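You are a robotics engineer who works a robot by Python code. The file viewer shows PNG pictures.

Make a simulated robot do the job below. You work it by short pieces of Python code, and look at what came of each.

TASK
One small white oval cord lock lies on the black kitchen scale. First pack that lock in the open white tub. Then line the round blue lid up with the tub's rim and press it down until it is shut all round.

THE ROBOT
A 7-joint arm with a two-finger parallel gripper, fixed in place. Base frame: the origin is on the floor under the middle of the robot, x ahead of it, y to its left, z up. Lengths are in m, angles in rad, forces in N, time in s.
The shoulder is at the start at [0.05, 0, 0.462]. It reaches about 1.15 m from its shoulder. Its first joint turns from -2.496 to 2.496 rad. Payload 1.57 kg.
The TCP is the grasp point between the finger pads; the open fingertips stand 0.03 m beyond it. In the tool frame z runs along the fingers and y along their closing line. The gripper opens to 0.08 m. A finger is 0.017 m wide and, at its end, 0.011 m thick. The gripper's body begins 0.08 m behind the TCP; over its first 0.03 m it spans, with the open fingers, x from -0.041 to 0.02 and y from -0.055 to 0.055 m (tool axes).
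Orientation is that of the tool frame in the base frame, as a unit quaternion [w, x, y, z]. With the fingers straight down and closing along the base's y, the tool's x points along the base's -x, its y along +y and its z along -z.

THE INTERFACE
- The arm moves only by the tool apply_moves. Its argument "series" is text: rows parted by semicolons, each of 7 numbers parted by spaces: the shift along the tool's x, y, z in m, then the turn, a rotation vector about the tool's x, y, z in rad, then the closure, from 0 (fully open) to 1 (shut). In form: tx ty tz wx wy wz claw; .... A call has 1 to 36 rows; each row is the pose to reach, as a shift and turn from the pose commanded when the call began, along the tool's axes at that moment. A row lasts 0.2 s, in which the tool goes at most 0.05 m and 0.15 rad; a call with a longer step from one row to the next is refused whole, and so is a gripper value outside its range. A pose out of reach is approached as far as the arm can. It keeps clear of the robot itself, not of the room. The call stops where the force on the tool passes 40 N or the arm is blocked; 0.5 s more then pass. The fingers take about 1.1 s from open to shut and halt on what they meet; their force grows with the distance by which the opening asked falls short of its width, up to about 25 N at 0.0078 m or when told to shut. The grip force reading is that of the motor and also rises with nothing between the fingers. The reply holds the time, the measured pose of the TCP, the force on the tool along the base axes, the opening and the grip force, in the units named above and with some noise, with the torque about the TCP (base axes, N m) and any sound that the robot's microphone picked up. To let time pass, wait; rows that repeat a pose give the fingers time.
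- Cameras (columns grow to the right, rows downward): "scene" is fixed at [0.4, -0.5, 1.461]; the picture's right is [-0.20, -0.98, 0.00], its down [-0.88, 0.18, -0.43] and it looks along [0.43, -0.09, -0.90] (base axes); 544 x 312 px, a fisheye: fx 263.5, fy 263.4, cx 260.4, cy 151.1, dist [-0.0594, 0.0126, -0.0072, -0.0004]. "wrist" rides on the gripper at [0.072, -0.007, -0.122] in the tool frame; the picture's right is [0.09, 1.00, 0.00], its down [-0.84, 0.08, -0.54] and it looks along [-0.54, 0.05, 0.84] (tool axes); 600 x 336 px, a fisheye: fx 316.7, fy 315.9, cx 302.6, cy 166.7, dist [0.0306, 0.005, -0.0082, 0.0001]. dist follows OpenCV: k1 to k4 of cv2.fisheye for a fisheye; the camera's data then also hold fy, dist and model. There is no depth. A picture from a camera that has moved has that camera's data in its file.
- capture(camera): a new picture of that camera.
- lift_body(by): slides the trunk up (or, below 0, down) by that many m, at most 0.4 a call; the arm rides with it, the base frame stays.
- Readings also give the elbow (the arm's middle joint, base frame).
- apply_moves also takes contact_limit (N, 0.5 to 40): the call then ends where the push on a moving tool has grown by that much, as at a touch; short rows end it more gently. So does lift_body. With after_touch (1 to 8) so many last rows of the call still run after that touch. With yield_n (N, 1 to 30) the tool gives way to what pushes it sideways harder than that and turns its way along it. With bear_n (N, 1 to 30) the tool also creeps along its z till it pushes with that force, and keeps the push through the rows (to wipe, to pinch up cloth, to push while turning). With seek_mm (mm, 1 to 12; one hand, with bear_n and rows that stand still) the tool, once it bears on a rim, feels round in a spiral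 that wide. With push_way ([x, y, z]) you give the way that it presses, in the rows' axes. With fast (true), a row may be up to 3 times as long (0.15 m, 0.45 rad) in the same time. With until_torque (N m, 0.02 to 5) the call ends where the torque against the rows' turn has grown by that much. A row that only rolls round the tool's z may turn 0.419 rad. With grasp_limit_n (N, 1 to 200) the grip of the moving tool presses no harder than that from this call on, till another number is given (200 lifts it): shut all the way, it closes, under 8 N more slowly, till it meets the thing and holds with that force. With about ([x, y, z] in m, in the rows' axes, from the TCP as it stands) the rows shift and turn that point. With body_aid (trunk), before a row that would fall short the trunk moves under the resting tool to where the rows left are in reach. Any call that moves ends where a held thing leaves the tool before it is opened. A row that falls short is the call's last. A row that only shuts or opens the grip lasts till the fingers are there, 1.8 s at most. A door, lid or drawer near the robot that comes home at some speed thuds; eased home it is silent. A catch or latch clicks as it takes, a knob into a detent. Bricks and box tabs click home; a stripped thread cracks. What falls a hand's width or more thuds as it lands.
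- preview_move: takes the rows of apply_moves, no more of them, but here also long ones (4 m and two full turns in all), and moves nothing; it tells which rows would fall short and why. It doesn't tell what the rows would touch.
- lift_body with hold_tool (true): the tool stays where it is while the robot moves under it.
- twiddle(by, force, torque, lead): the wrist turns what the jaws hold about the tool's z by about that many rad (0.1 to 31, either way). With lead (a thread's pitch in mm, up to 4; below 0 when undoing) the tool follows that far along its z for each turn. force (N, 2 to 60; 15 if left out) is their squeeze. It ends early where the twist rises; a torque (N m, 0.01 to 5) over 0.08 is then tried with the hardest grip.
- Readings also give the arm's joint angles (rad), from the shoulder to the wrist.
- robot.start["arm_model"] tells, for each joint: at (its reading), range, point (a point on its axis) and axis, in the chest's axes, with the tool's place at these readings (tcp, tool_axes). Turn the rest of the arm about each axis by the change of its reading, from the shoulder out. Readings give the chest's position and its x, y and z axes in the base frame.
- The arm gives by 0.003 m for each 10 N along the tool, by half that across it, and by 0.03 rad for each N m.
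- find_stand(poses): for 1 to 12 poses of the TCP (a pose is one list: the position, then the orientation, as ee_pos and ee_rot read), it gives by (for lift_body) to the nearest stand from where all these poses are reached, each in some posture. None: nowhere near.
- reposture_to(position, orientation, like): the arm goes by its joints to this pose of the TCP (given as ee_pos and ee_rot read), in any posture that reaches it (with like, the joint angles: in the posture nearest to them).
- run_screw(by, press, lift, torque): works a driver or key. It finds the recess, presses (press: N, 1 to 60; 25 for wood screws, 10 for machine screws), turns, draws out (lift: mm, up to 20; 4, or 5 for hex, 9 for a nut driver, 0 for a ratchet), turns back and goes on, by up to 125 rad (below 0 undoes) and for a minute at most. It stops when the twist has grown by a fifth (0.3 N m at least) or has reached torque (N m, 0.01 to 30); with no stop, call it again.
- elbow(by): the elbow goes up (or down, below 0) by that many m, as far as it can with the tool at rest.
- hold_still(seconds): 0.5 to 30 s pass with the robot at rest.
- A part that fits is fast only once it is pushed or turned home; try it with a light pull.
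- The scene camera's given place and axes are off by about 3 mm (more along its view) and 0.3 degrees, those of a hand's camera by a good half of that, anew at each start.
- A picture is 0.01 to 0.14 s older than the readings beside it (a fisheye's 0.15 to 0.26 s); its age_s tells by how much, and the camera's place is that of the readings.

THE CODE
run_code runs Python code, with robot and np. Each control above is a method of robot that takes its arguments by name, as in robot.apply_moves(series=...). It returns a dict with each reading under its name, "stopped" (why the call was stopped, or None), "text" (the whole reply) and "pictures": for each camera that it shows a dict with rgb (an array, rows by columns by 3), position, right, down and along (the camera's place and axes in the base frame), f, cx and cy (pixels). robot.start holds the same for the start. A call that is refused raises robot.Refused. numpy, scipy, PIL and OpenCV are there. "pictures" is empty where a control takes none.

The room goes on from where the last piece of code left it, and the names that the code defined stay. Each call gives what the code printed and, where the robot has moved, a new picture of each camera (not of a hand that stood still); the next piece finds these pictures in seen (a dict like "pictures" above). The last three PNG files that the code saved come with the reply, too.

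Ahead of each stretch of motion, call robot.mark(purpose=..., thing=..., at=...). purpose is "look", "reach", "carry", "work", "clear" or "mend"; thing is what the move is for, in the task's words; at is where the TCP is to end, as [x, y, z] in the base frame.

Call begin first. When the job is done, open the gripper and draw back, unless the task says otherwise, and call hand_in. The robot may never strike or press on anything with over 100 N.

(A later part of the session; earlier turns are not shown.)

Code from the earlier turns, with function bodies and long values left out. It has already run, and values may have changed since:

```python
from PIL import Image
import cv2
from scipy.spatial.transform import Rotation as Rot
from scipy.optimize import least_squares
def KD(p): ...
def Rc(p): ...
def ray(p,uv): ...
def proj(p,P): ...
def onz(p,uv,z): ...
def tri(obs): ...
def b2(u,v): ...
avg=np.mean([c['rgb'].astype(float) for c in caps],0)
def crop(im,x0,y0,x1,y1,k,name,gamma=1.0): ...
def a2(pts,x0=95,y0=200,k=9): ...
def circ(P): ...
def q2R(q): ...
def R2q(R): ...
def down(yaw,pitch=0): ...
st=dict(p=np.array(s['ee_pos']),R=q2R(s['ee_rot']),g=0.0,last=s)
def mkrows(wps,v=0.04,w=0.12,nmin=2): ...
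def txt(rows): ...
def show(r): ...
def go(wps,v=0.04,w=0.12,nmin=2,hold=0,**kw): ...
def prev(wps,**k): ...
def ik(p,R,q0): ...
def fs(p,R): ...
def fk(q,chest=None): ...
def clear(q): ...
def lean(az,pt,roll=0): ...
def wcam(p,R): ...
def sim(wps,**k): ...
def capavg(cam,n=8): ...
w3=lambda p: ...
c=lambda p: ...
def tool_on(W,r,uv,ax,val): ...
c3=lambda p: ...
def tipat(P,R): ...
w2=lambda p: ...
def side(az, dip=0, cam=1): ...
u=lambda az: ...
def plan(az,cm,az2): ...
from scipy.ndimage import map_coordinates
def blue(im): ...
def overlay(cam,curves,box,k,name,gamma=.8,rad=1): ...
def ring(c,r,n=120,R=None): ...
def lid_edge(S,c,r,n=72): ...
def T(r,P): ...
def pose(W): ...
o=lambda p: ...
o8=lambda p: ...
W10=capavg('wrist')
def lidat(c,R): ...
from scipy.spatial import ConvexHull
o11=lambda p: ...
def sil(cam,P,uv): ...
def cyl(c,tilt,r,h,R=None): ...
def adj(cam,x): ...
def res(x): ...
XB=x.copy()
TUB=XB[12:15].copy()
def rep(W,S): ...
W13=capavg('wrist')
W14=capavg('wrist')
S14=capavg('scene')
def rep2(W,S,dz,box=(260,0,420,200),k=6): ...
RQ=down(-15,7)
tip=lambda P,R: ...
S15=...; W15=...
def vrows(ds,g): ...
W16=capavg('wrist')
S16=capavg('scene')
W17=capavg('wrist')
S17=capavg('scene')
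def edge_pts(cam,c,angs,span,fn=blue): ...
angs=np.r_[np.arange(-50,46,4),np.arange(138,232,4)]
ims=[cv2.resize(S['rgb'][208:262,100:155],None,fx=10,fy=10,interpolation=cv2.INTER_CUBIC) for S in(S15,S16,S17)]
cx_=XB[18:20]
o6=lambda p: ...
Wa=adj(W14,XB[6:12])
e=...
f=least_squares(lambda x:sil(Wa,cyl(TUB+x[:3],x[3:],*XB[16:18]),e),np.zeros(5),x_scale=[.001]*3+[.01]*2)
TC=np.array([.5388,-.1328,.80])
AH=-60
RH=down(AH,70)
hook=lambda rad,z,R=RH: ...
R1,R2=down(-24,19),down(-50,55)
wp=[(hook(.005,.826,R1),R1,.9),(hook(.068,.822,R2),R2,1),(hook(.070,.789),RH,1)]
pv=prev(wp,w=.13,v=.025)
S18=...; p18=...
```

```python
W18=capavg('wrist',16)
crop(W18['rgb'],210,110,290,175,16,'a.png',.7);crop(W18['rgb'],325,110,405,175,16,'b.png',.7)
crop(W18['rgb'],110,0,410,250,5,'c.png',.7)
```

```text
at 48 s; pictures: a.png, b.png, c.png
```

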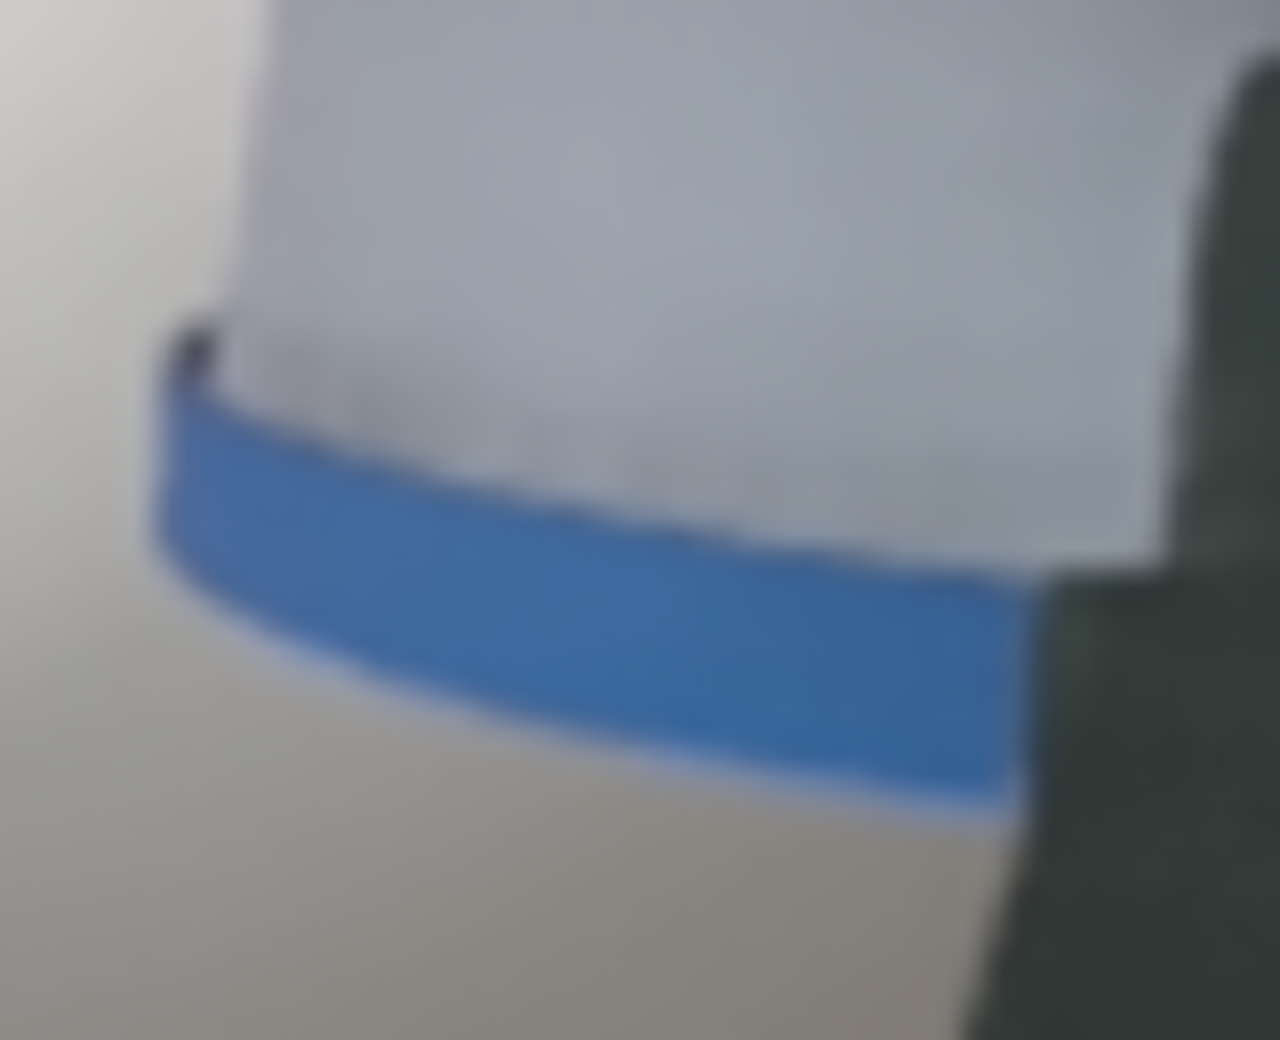

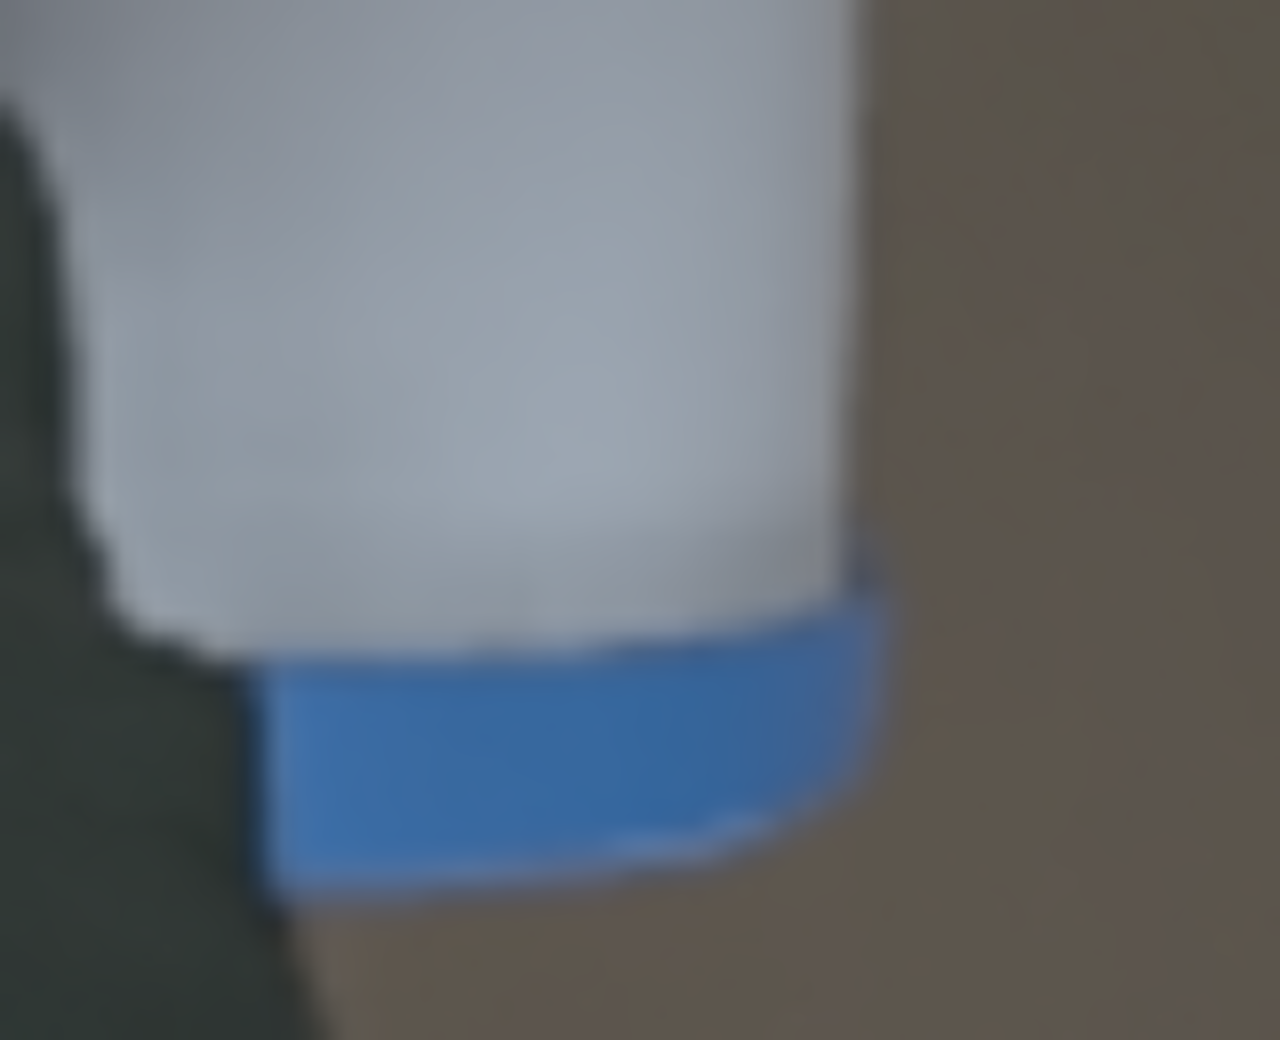

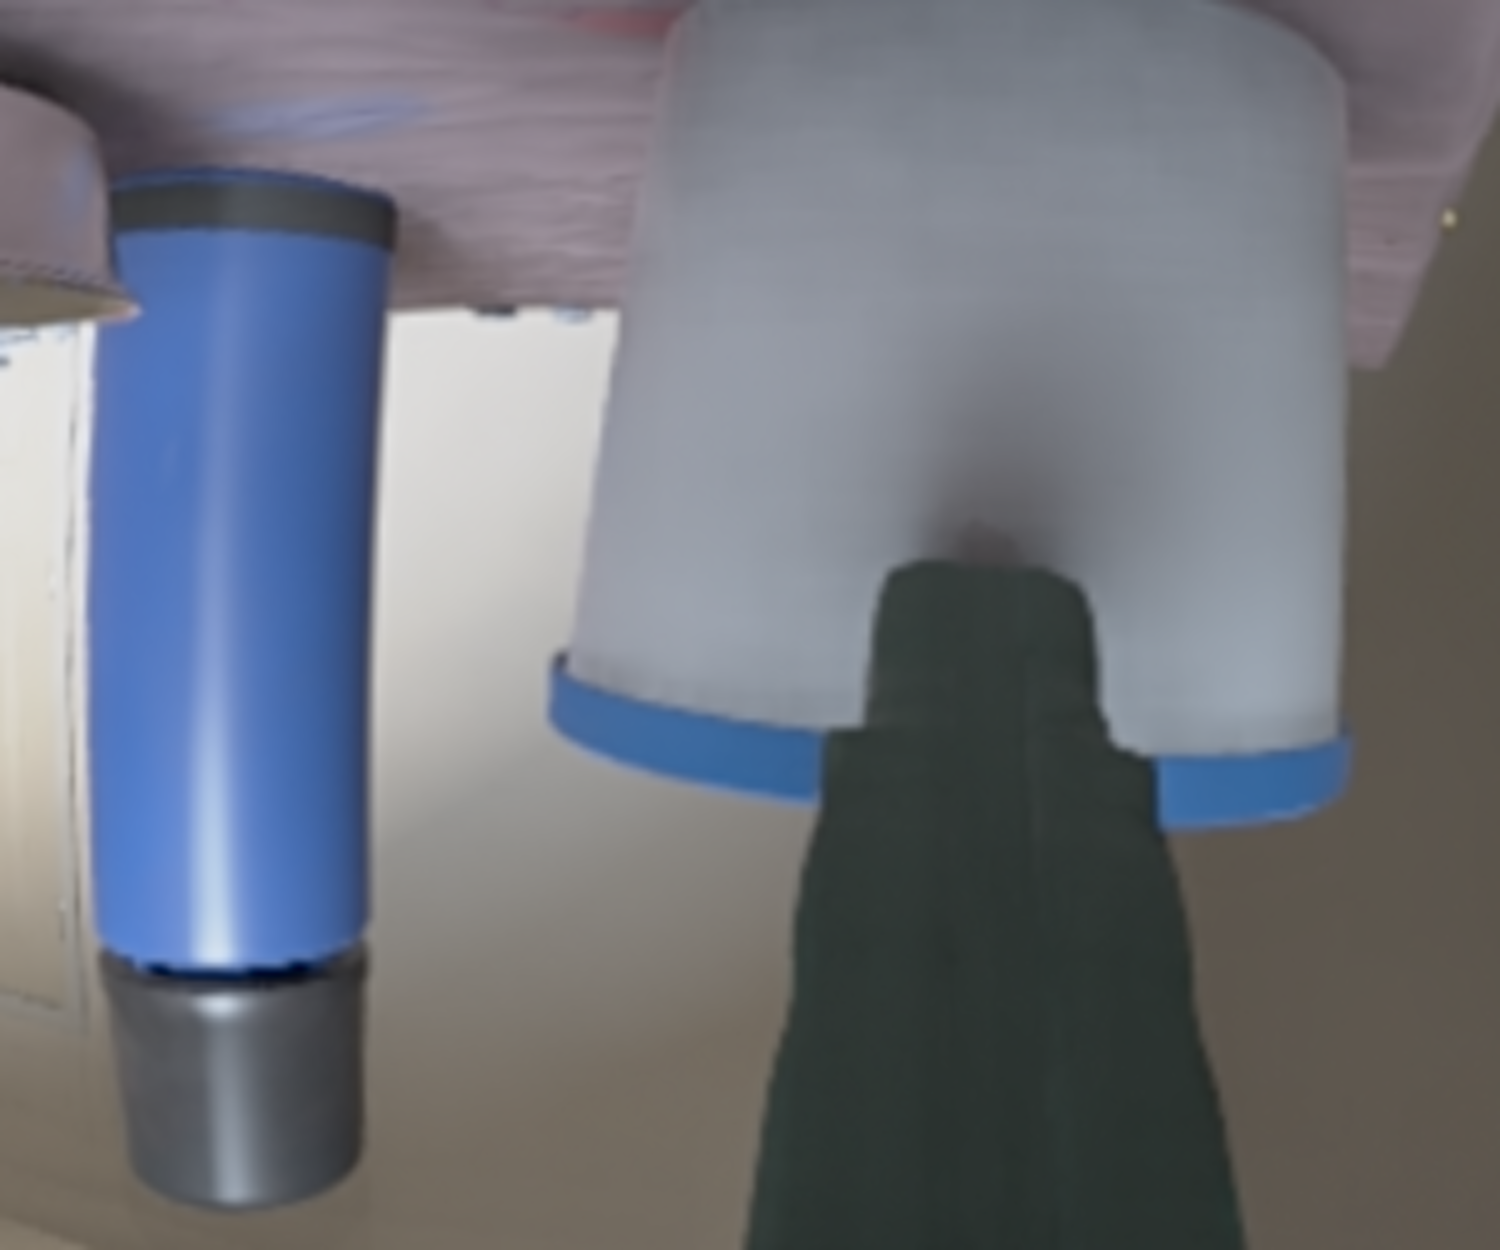

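```python
def sub(im,uv,d,span=3.5):
    t=np.linspace(-span,span,71);pts=np.array(uv)+t[:,None]*np.array(d)
    v=map_coordinates(im@[.3,.59,.11],pts.T[::-1],order=3,mode='nearest');g=np.abs(np.gradient(v));g=np.maximum(g-.6*g.max(),0)
    return np.array(uv)+np.array(d)*(g@t/g.sum())
cc_=lambda p:a2(p,110,0,5)
Wa=adj(W18,XB[6:12]);im=W18['rgb']
def azel(W,uv):
    d=ray(W,uv).reshape(-1,3);return np.degrees(np.arctan2(d[:,1],d[:,0])),np.degrees(np.arcsin(d[:,2]))
Lp=np.array([sub(im,p,(1,0)) for p in cc_([(617,340),(608,400),(599,460),(590,520),(581,580),(574,625)])])
Rp=np.array([sub(im,p,(1,0)) for p in cc_([(1345,120),(1347,200),(1348,300),(1348,400),(1347,480),(1345,560),(1342,640),(1340,700)])])
Bp=np.array([sub(im,p,(0.5,-.85)) for p in cc_([(1250,15),(1290,37),(1320,60)])]+[sub(im,p,(1,0.2)) for p in cc_([(673,32),(660,90),(650,150),(638,220)])])
def cone(x):
    Rt=Rot.from_rotvec(u(AH)*x[2]);c=np.r_[TC[:2]+x[:2],.8004]
    return np.vstack([ring(c,XB[15],180,Rt),ring(c+Rt.apply([0,0,-x[4]]),x[3],180,Rt)])
f=least_squares(lambda x:sil(Wa,cone(x),np.vstack([Lp,Rp,Bp])),[0,0,0,.05,.1],x_scale=.001,loss='soft_l1',f_scale=.3);print('tub',f.x,'roll deg',np.degrees(f.x[2]),f.fun.round(1))
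ea=lambda p:a2(p,210,110,16);eb=lambda p:a2(p,325,110,16)
top=np.array([sub(im,p,(0,1)) for p in np.vstack([ea([(220,615),(300,655),(450,708),(600,748),(800,790),(980,820)]),eb([(320,905),(450,897),(600,880),(720,856),(800,822)])])])
low=np.array([sub(im,p,(0,1)) for p in np.vstack([ea([(260,418),(350,450),(500,492),(650,522),(800,550),(980,572)]),eb([(300,662),(450,658),(600,650),(720,635),(800,612)])])])
ends=np.vstack([ea([(155,460)]),eb([(888,660)])])
def fl(x):
    tl=(u(AH)*x[3]+u(AH+90)*x[4]);c=np.r_[TC[:2],TUB[2]]+x[:3];Rt=Rot.from_rotvec(tl)
    return np.r_[sil(Wa,cyl(c,tl,XB[16],x[5]),np.vstack([top,ends])),sil(Wa,ring(c-Rt.apply([0,0,x[5]/2]),XB[16],180,Rt),low)]
f=least_squares(fl,[0,0,0,0,0,.009],x_scale=[.001]*3+[.01]*2+[.001]);print('lid',f.x[:3]*1000,'roll,dip',np.degrees(f.x[3:5]),f.x[5],f.fun.round(1))
FL=np.array([sub(im,p,(1,0)) for p in cc_([(94,400),(90,500),(89,600),(89,700),(91,800),(96,900),(383,350),(378,450),(373,550),(370,650),(369,750),(369,880)])])
def fk_(x):
    Rt=Rot.from_rotvec(u(-83)*x[1]);c=np.r_[XB[18:20],.8]+u(7)*x[0]
    return sil(Wa,np.vstack([ring(c+Rt.apply([0,0,z]),x[2],180,Rt) for z in(-.1,.12)]),FL)
f=least_squares(fk_,[0,0,.038],x_scale=.001);print('flask',f.x,np.degrees(f.x[1]),f.fun.round(1))
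```

```text
tub [ 0.0004 -0.0031 -0.0104  0.0503  0.0986] roll deg -0.5980229483288115 [-0.5 -0.2 -0.1  0.2  0.3 -0.1  1.2 -1.  -1.2  0.8  0.5 -0.2  0.3 -0.4
  0.   0.2 -0.3 -0.1  0.3  0.1  0. ]
lid [-1.3056 -0.636   0.0303] roll,dip [0.1024 0.2637] 0.009142752196928382 [ 0.1 -0.3  0.1  0.2 -0.6 -0.7  0.1  0.2  0.8  0.1  0.2  0.1 -0.1 -0.
  0.2 -0.2  0.6  0.3  0.   0.1  0.2 -0.5 -0.1 -0.7]
flask [-0.0012  0.0085  0.0384] 0.48648679891370483 [-0.3 -0.1 -0.3 -0.6 -0.3  1.6 -0.5 -0.4 -0.1  0.1  0.3  0.6]
at 48 s; pictures: none, as the robot has not moved
```

```python
f=least_squares(fl,[0,0,0,0,0,.009],x_scale=[.001]*3+[.01]*2+[.001]);x=f.x
LC=np.r_[TC[:2],TUB[2]]+x[:3];print(LC)
overlay(Wa,[(cyl(LC,[0,0],XB[16],x[5]),(255,255,0)),(ring(LC-[0,0,.1],.05),(255,0,0))],(200,0,400,180),7,'a.png')
print(p18,pose(W18))
for i in range(4): print(pose(robot.capture(camera='wrist')['pictures']['wrist']))
```

```text
[ 0.5375 -0.1334  0.8004]
{'ee_pos': array([ 0.4867, -0.0462,  0.7916]), 'ee_rot': [0.4971457592722205, 0.409993004925834, 0.7096258639048696, -0.28492624173073283]} {'ee_pos': array([ 0.4867, -0.0462,  0.7916]), 'ee_rot': [0.49714575927222066, 0.40999300492583424, 0.7096258639048695, -0.2849262417307324]}
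{'ee_pos': array([ 0.4867, -0.0462,  0.7916]), 'ee_rot': [0.4971457592722207, 0.4099930049258341, 0.7096258639048694, -0.28492624173073244]}
{'ee_pos': array([ 0.4867, -0.0462,  0.7916]), 'ee_rot': [0.4971457592722207, 0.4099930049258341, 0.7096258639048694, -0.28492624173073244]}
{'ee_pos': array([ 0.4867, -0.0462,  0.7916]), 'ee_rot': [0.4971457592722207, 0.4099930049258341, 0.7096258639048694, -0.28492624173073244]}
{'ee_pos': array([ 0.4867, -0.0462,  0.7916]), 'ee_rot': [0.4971457592722207, 0.4099930049258341, 0.7096258639048694, -0.28492624173073244]}
at 48 s; pictures: a.png
```

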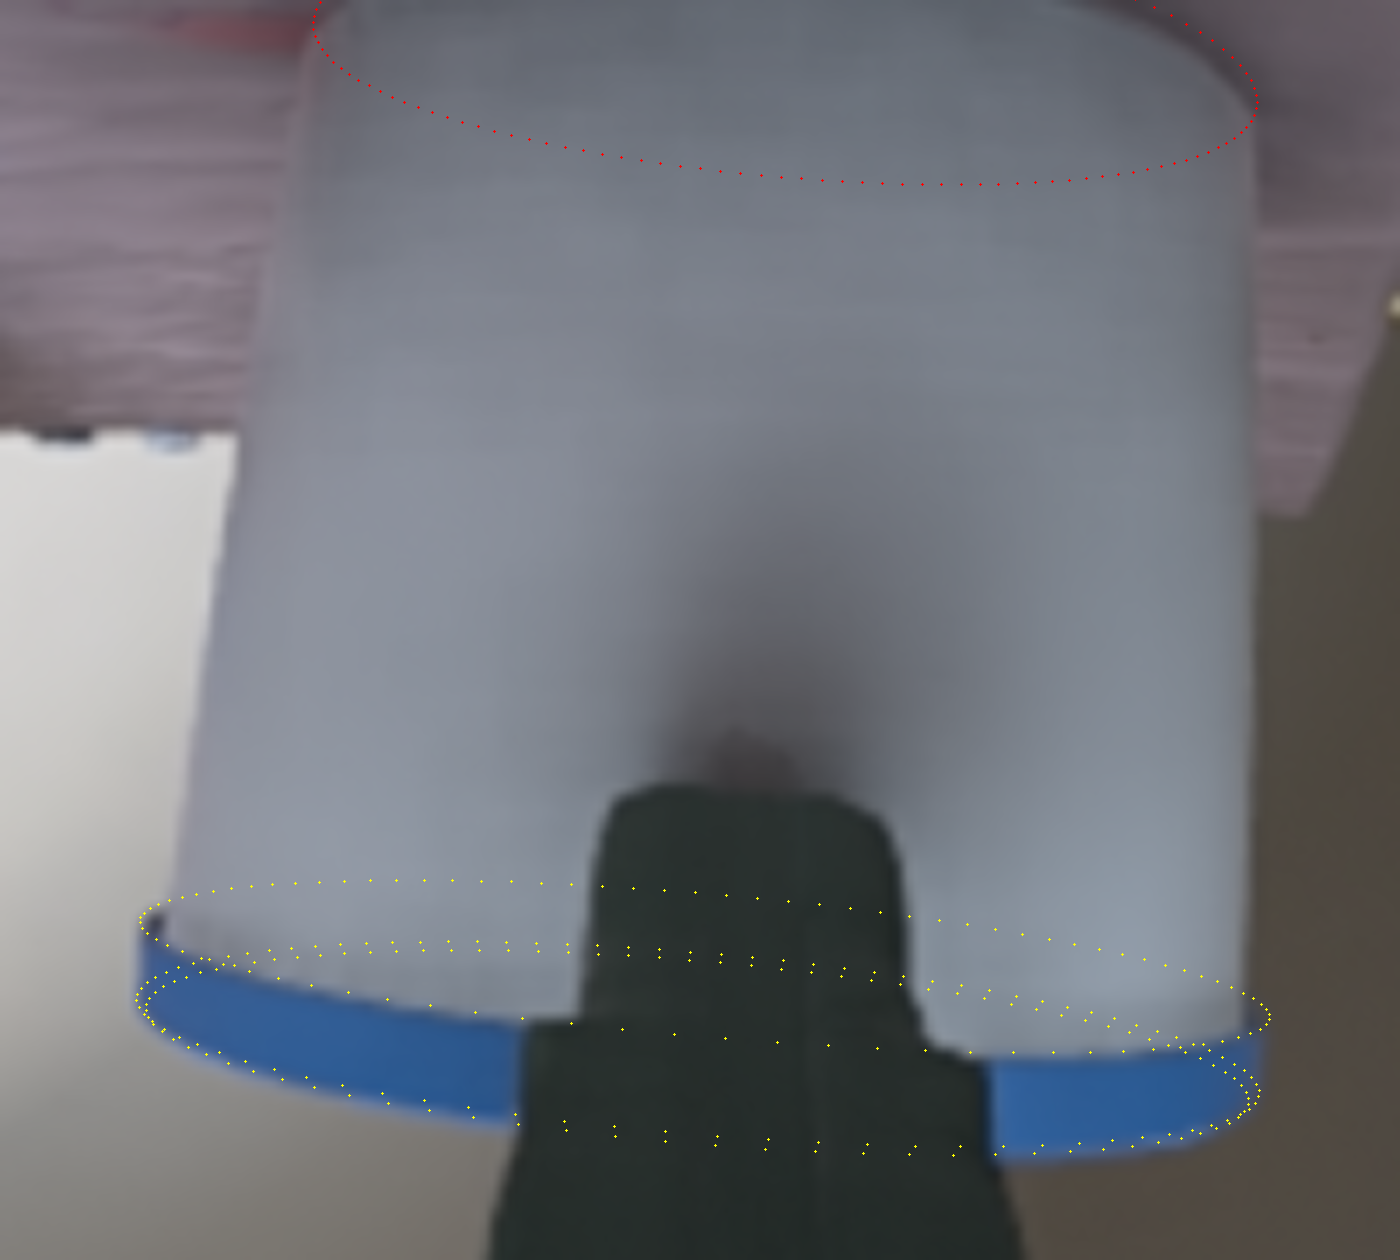

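```python
U=u(AH);Z=np.array([0,0,1.])
ds=[U*a/1000+Z*b/1000 for a,b in[(5,1),(10,2),(12.5,3),(13.5,5),(14.5,7),(16,9),(17.5,11),(18.2,12)]]
robot.mark(purpose='work',thing='round blue lid',at=(st['p']+ds[-1]).tolist())
r=robot.apply_moves(series=vrows(ds,1),contact_limit=3);print(r['text']);st['last']=r
if not r['stopped']: st['p']=st['p']+ds[-1]
W19=capavg('wrist');S19=capavg('scene');p19=pose(W19);print(T(p19,[-.0085,0,.03]))
overlay(adj(W19,XB[6:12]),[(cyl(LC,[0,0],XB[16],.0091),(255,255,0)),(ring(LC-[0,0,.099],.05),(255,0,0))],(200,0,400,180),7,'a.png')
ims=[cv2.resize(S['rgb'][208:262,100:155],None,fx=10,fy=10,interpolation=cv2.INTER_CUBIC) for S in(S18,S19)]
Image.fromarray(np.clip(np.hstack([ims[0]*1.5,ims[1]*1.5,128+3*(ims[1]-ims[0])]),0,255).astype(np.uint8)).save('b.png')
```

```text
t: 50.2
ee_pos: [0.4959, -0.0606, 0.802]
ee_rot: [0.497, 0.41, 0.71, -0.284]
force: [-0.2, 0.0, -0.5]
torque: [-0.03, 0.0, 0.03]
finger_gap: 0.0
grip_force: 12.1
joint angles: [-0.445, -0.012, -0.168, 0.52, -0.976, 0.398, 1.932]
elbow: [0.1598, 0.1299, 0.9994]
joints allow a turn about the tool's z of: [0.0, -5.061]
trunk travel left (down, up): [-0.181, 0.029]
chest position: [0.0004, 0.0008, 0.5456]
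chest axes: [[1.0, 0.0, -0.0005], [0.0, 1.0, -0.0016], [0.0005, 0.0016, 1.0]]
[ 0.5114 -0.0877  0.8006]
at 50 s; pictures: scene, wrist, a.png, b.png
```

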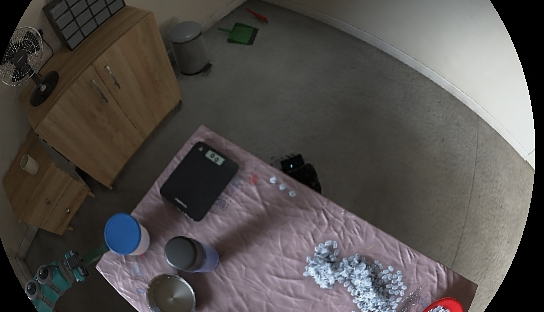

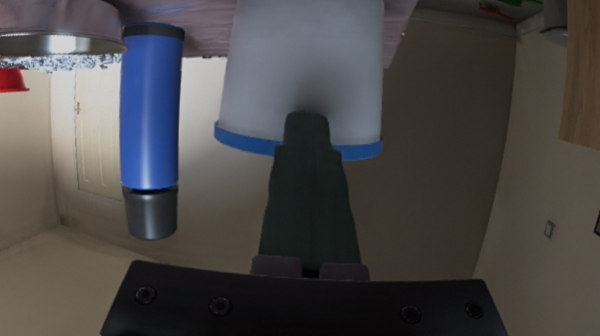

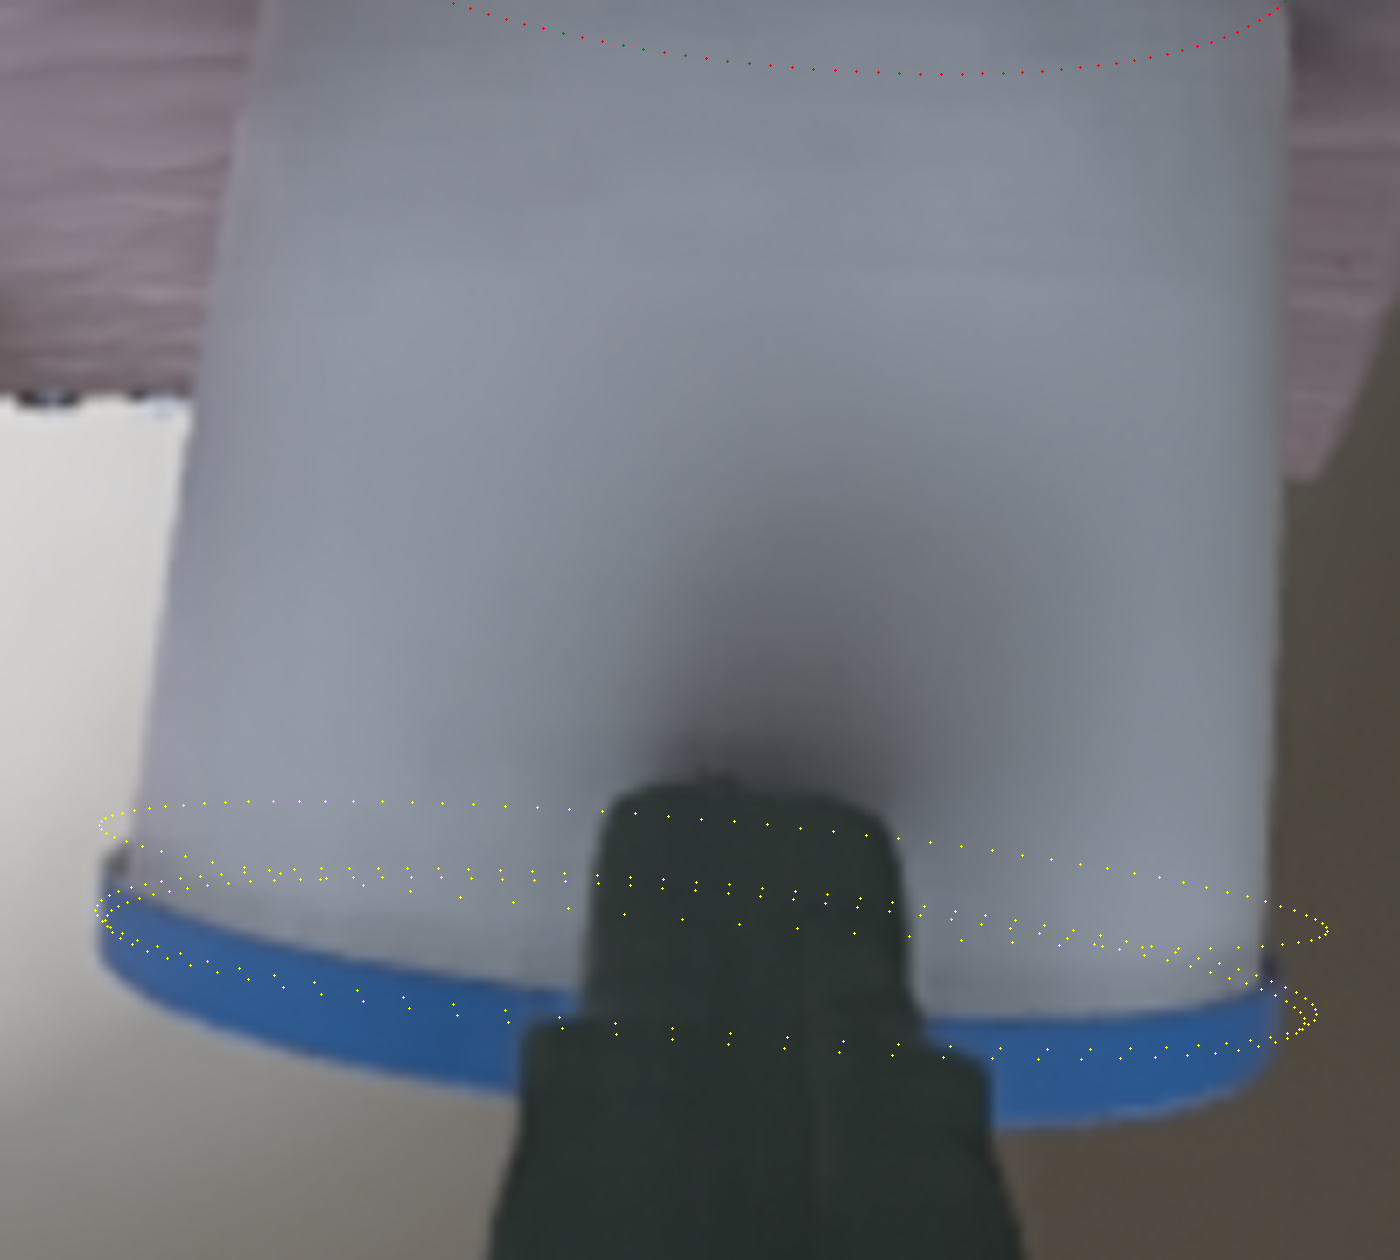

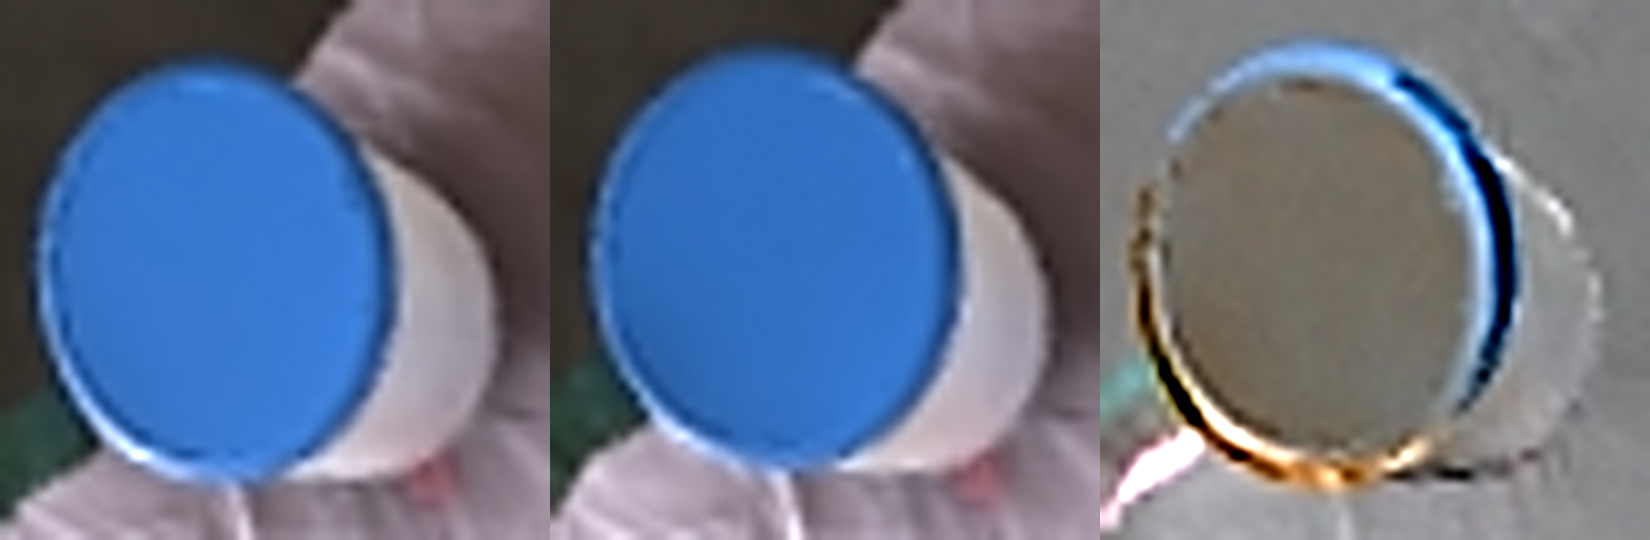

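```python
pl=[(-1.5,-2,1),(-3.5,-4.5,1),(-5.5,-7,1),(-10,-9,1),(-25,-8,.9),(-45,4,.6),(-60,25,.3),(-68,45,0),(-70,52,0)]
rows=[[*st['R'].inv().apply(U*a/1000+Z*b/1000),0,0,0,g] for a,b,g in pl]
pv=robot.preview_move(series=txt(rows));print(pv['text'])
if 'every row' in pv['text']:
    pe=st['p']-U*.07+Z*.052
    robot.mark(purpose='clear',thing='round blue lid',at=pe.tolist())
    r=robot.apply_moves(series=txt(rows));print(r['text']);st['last']=r;st['p']=pe;st['g']=0
    W20=capavg('wrist');S20=capavg('scene')
    overlay(adj(W20,XB[6:12]),[(cyl(LC,[0,0],XB[16],.0091),(255,255,0))],(200,0,420,150),6,'a.png')
    Image.fromarray(np.clip(np.vstack([S20['rgb'],128+2*(S20['rgb']-avg)]),0,255).astype(np.uint8)).resize((1088,1248),Image.BICUBIC).save('b.png')
```

```text
every row is in reach
t: 52.4
ee_pos: [0.4631, -0.0016, 0.8548]
ee_rot: [0.497, 0.409, 0.711, -0.284]
force: [-0.6, -0.9, 0.7]
torque: [0.02, 0.04, -0.04]
finger_gap: 0.0802
grip_force: 0.1
joint angles: [-0.63, -0.019, -0.15, 0.476, -0.916, 0.494, 1.822]
elbow: [0.1218, 0.1349, 1.0229]
joints allow a turn about the tool's z of: [0.0, -4.887]
trunk travel left (down, up): [-0.181, 0.029]
chest position: [-0.0006, 0.0007, 0.5467]
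chest axes: [[1.0, 0.0, -0.0003], [0.0, 1.0, -0.0017], [0.0003, 0.0017, 1.0]]
at 52 s; pictures: scene, wrist, a.png, b.png
```

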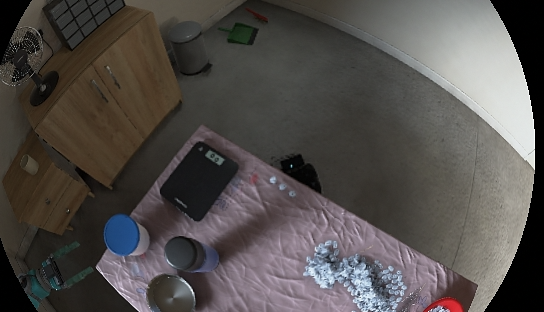

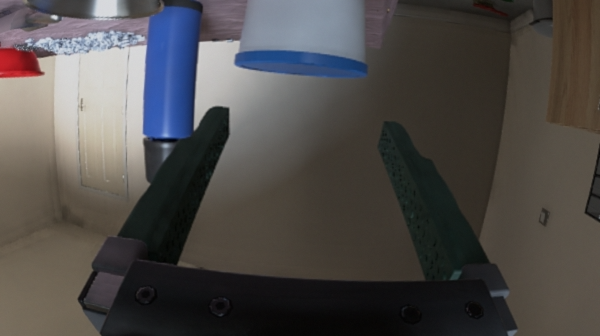

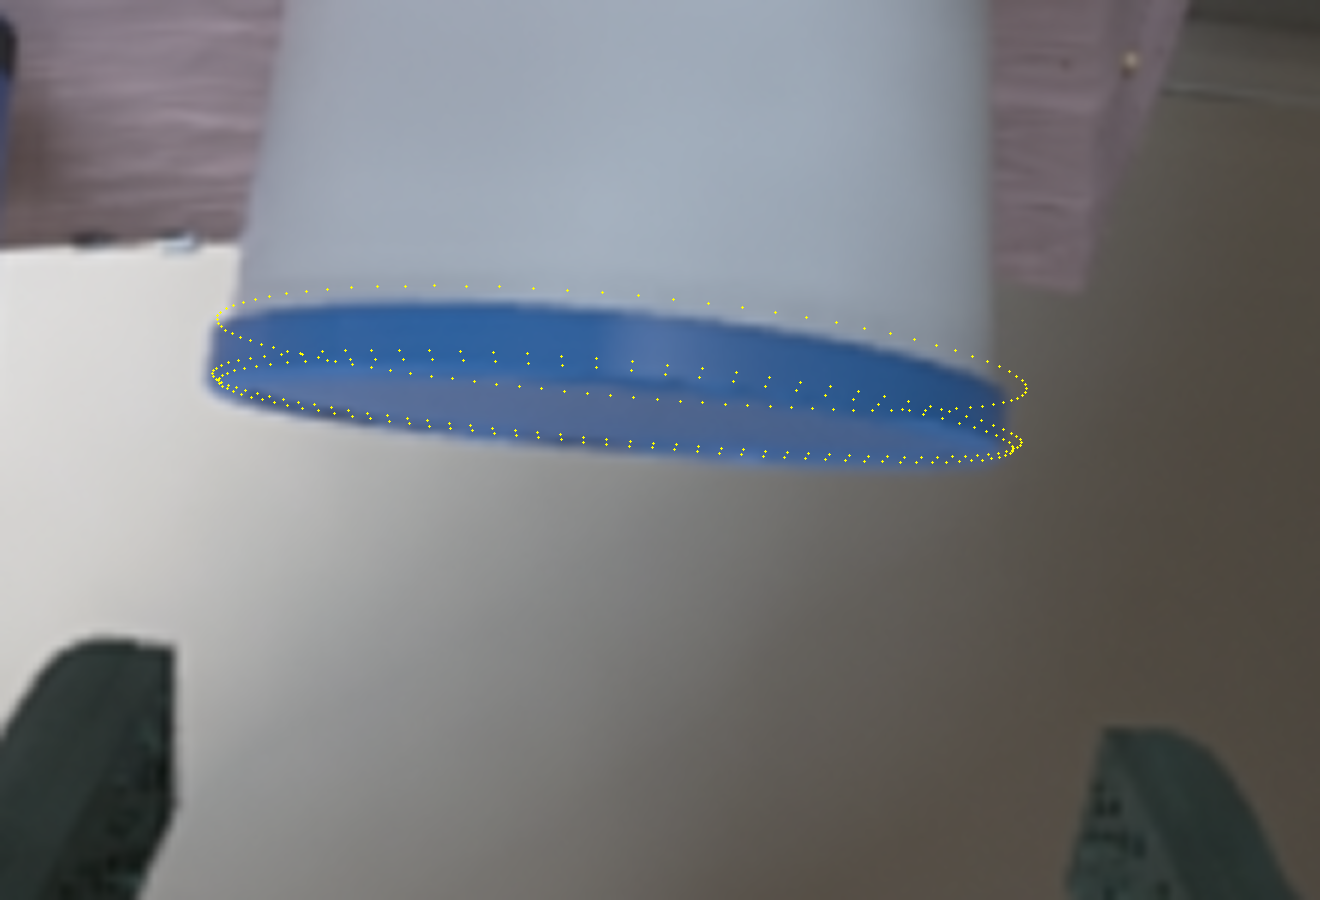

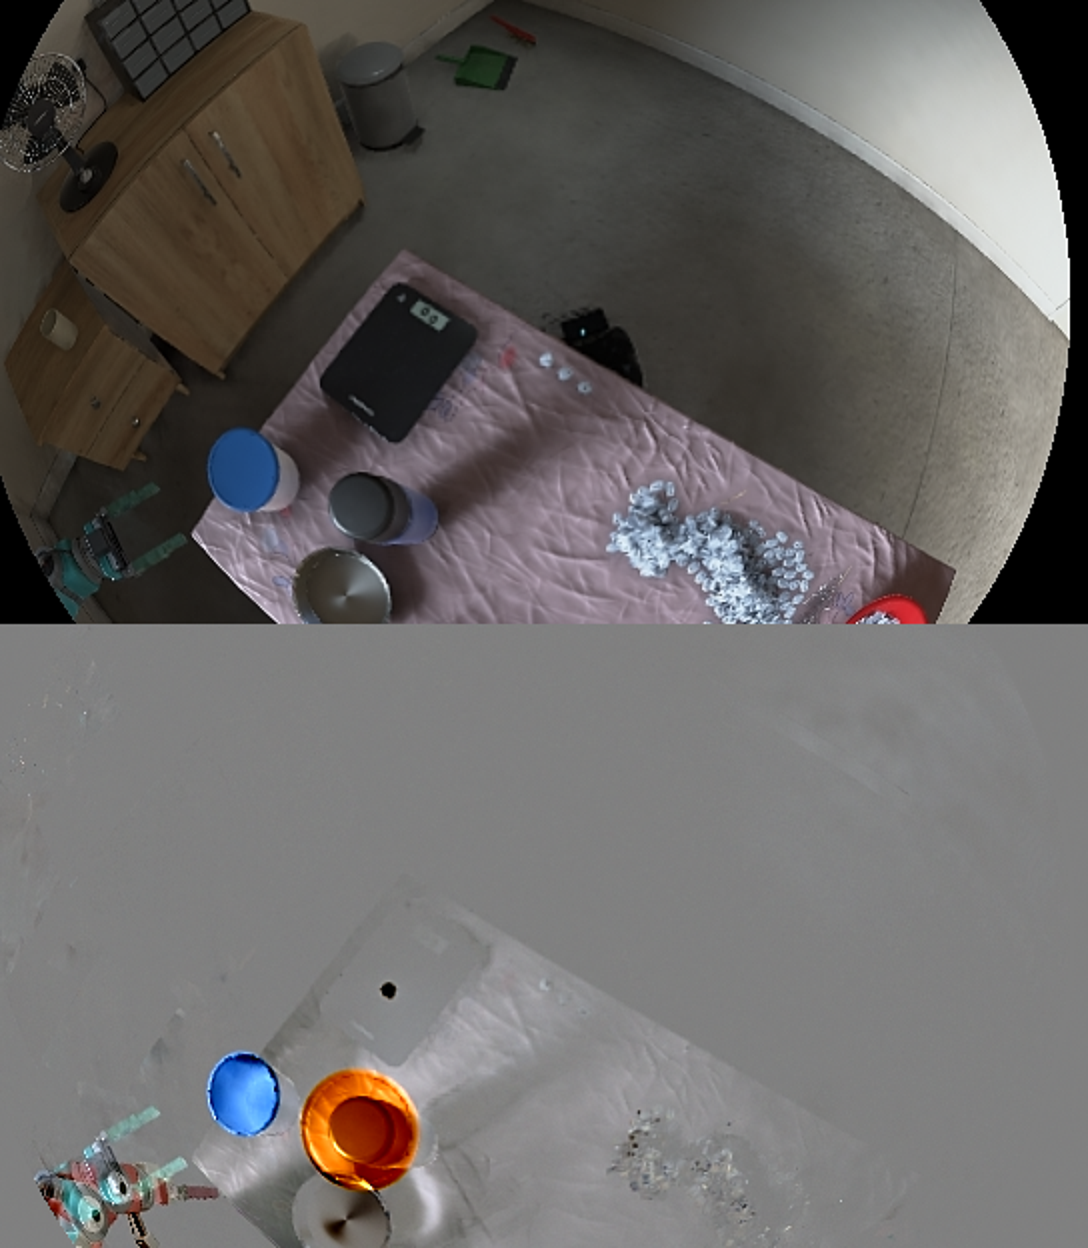

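```python
angs=np.arange(-170,120,4)
for nm,S in[('before press',S14),('before pull',S18),('pull',S19),('now',S20)]:
    Sa=adj(S,XB[:6]);e=edge_pts(Sa,TUB,angs,4)
    f=least_squares(lambda x:sil(Sa,cyl(TUB+[x[0],0,x[1]],[0,0],XB[16]+x[2],XB[17]),e),[0,0,0],x_scale=.001);print(nm,'dx,dz,dr mm',f.x*1000,f.fun.std())
Wa=adj(W20,XB[6:12]);q_=lambda p:a2(p,200,0,6)
e=np.array([sub(W20['rgb'],p,(0,1),2.5) for p in q_([(260,309),(350,302),(450,300),(550,303),(650,311),(750,323),(850,343),(940,365)])]+list(q_([(211,350),(1008,420),(260,407),(400,431),(600,453),(800,468),(920,469),(985,462)])))
f=least_squares(lambda x:sil(Wa,cyl(LC+x[:3],x[3:],XB[16],.0091),e),np.zeros(5),x_scale=[.001]*3+[.01]*2);print(f.x[:3]*1000,np.degrees(f.x[3:]),f.fun.std())
ims=[cv2.resize(S['rgb'][208:262,100:155],None,fx=10,fy=10,interpolation=cv2.INTER_CUBIC) for S in(S18,S20)]
Image.fromarray(np.clip(np.hstack([ims[0]*1.5,ims[1]*1.5,128+3*(ims[1]-ims[0])]),0,255).astype(np.uint8)).save('b.png')
```

```text
before press dx,dz,dr mm [-0.8409  1.6589 -1.3696] 0.16906420721499496
before pull dx,dz,dr mm [-0.9769  1.8867 -1.2284] 0.13768109039708804
pull dx,dz,dr mm [ 3.6389 -4.3755 -0.0825] 0.10655141557004147
now dx,dz,dr mm [-0.2988  1.8199 -1.1092] 0.13198117619278352
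[ 1.3556 -4.8651  1.1869] [0.0048 0.059 ] 0.24176036411402105
at 52 s; pictures: b.png
```

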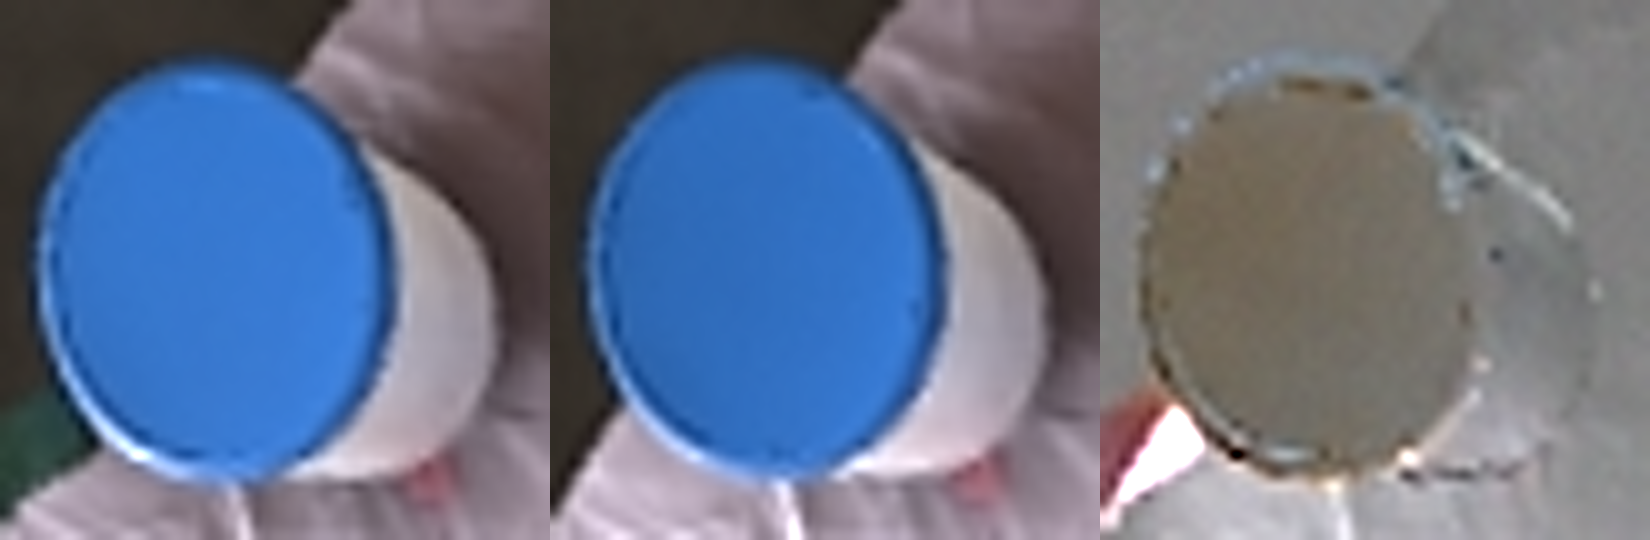

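```python
P=[(hook(.116,.846),.3),(hook(.104,.828),.7),(hook(.090,.806),1),(hook(.078,.793),1),(hook(.068,.789),1),(hook(.061,.7895),1),(hook(.0575,.791),1),(hook(.0562,.793),1),(hook(.0557,.796),1),(hook(.0552,.799),1),(hook(.0548,.802),1),(hook(.0545,.8045),1)]
rows=[[*st['R'].inv().apply(p-st['p']),0,0,0,g] for p,g in P]
pv=robot.preview_move(series=txt(rows));print(pv['text'])
if 'every row' in pv['text']:
    robot.mark(purpose='work',thing='round blue lid',at=P[-1][0].tolist())
    r=robot.apply_moves(series=txt(rows));print(r['text']);st['last']=r;st['p']=P[-1][0];st['g']=1
    W21=capavg('wrist');S21=capavg('scene');p21=pose(W21);print(T(p21,[-.0085,0,.03]))
    overlay(adj(W21,XB[6:12]),[(cyl(LC,[0,0],XB[16],.0091),(255,255,0)),(T(p21,[[-.0085,y,.03] for y in np.linspace(-.03,.03,30)]),(255,0,0))],(200,0,400,180),7,'a.png')
    ims=[cv2.resize(S['rgb'][208:262,100:155],None,fx=10,fy=10,interpolation=cv2.INTER_CUBIC) for S in(S20,S21)]
    Image.fromarray(np.clip(np.hstack([ims[0]*1.5,ims[1]*1.5,128+3*(ims[1]-ims[0])]),0,255).astype(np.uint8)).save('b.png')
```

```text
every row is in reach
t: 55.2
ee_pos: [0.494, -0.0603, 0.806]
ee_rot: [0.497, 0.409, 0.709, -0.288]
force: [-0.2, 0.9, 0.2]
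torque: [-0.02, -0.04, 0.01]
finger_gap: 0.0001
grip_force: 20.1
joint angles: [-0.449, -0.012, -0.164, 0.517, -0.974, 0.403, 1.916]
elbow: [0.1607, 0.127, 1.0037]
joints allow a turn about the tool's z of: [0.0, -5.061]
trunk travel left (down, up): [-0.181, 0.029]
chest position: [-0.0005, 0.0007, 0.5463]
chest axes: [[1.0, 0.0, -0.0005], [0.0, 1.0, -0.0016], [0.0005, 0.0016, 1.0]]
[ 0.5104 -0.0874  0.8048]
at 55 s; pictures: scene, wrist, a.png, b.png
```

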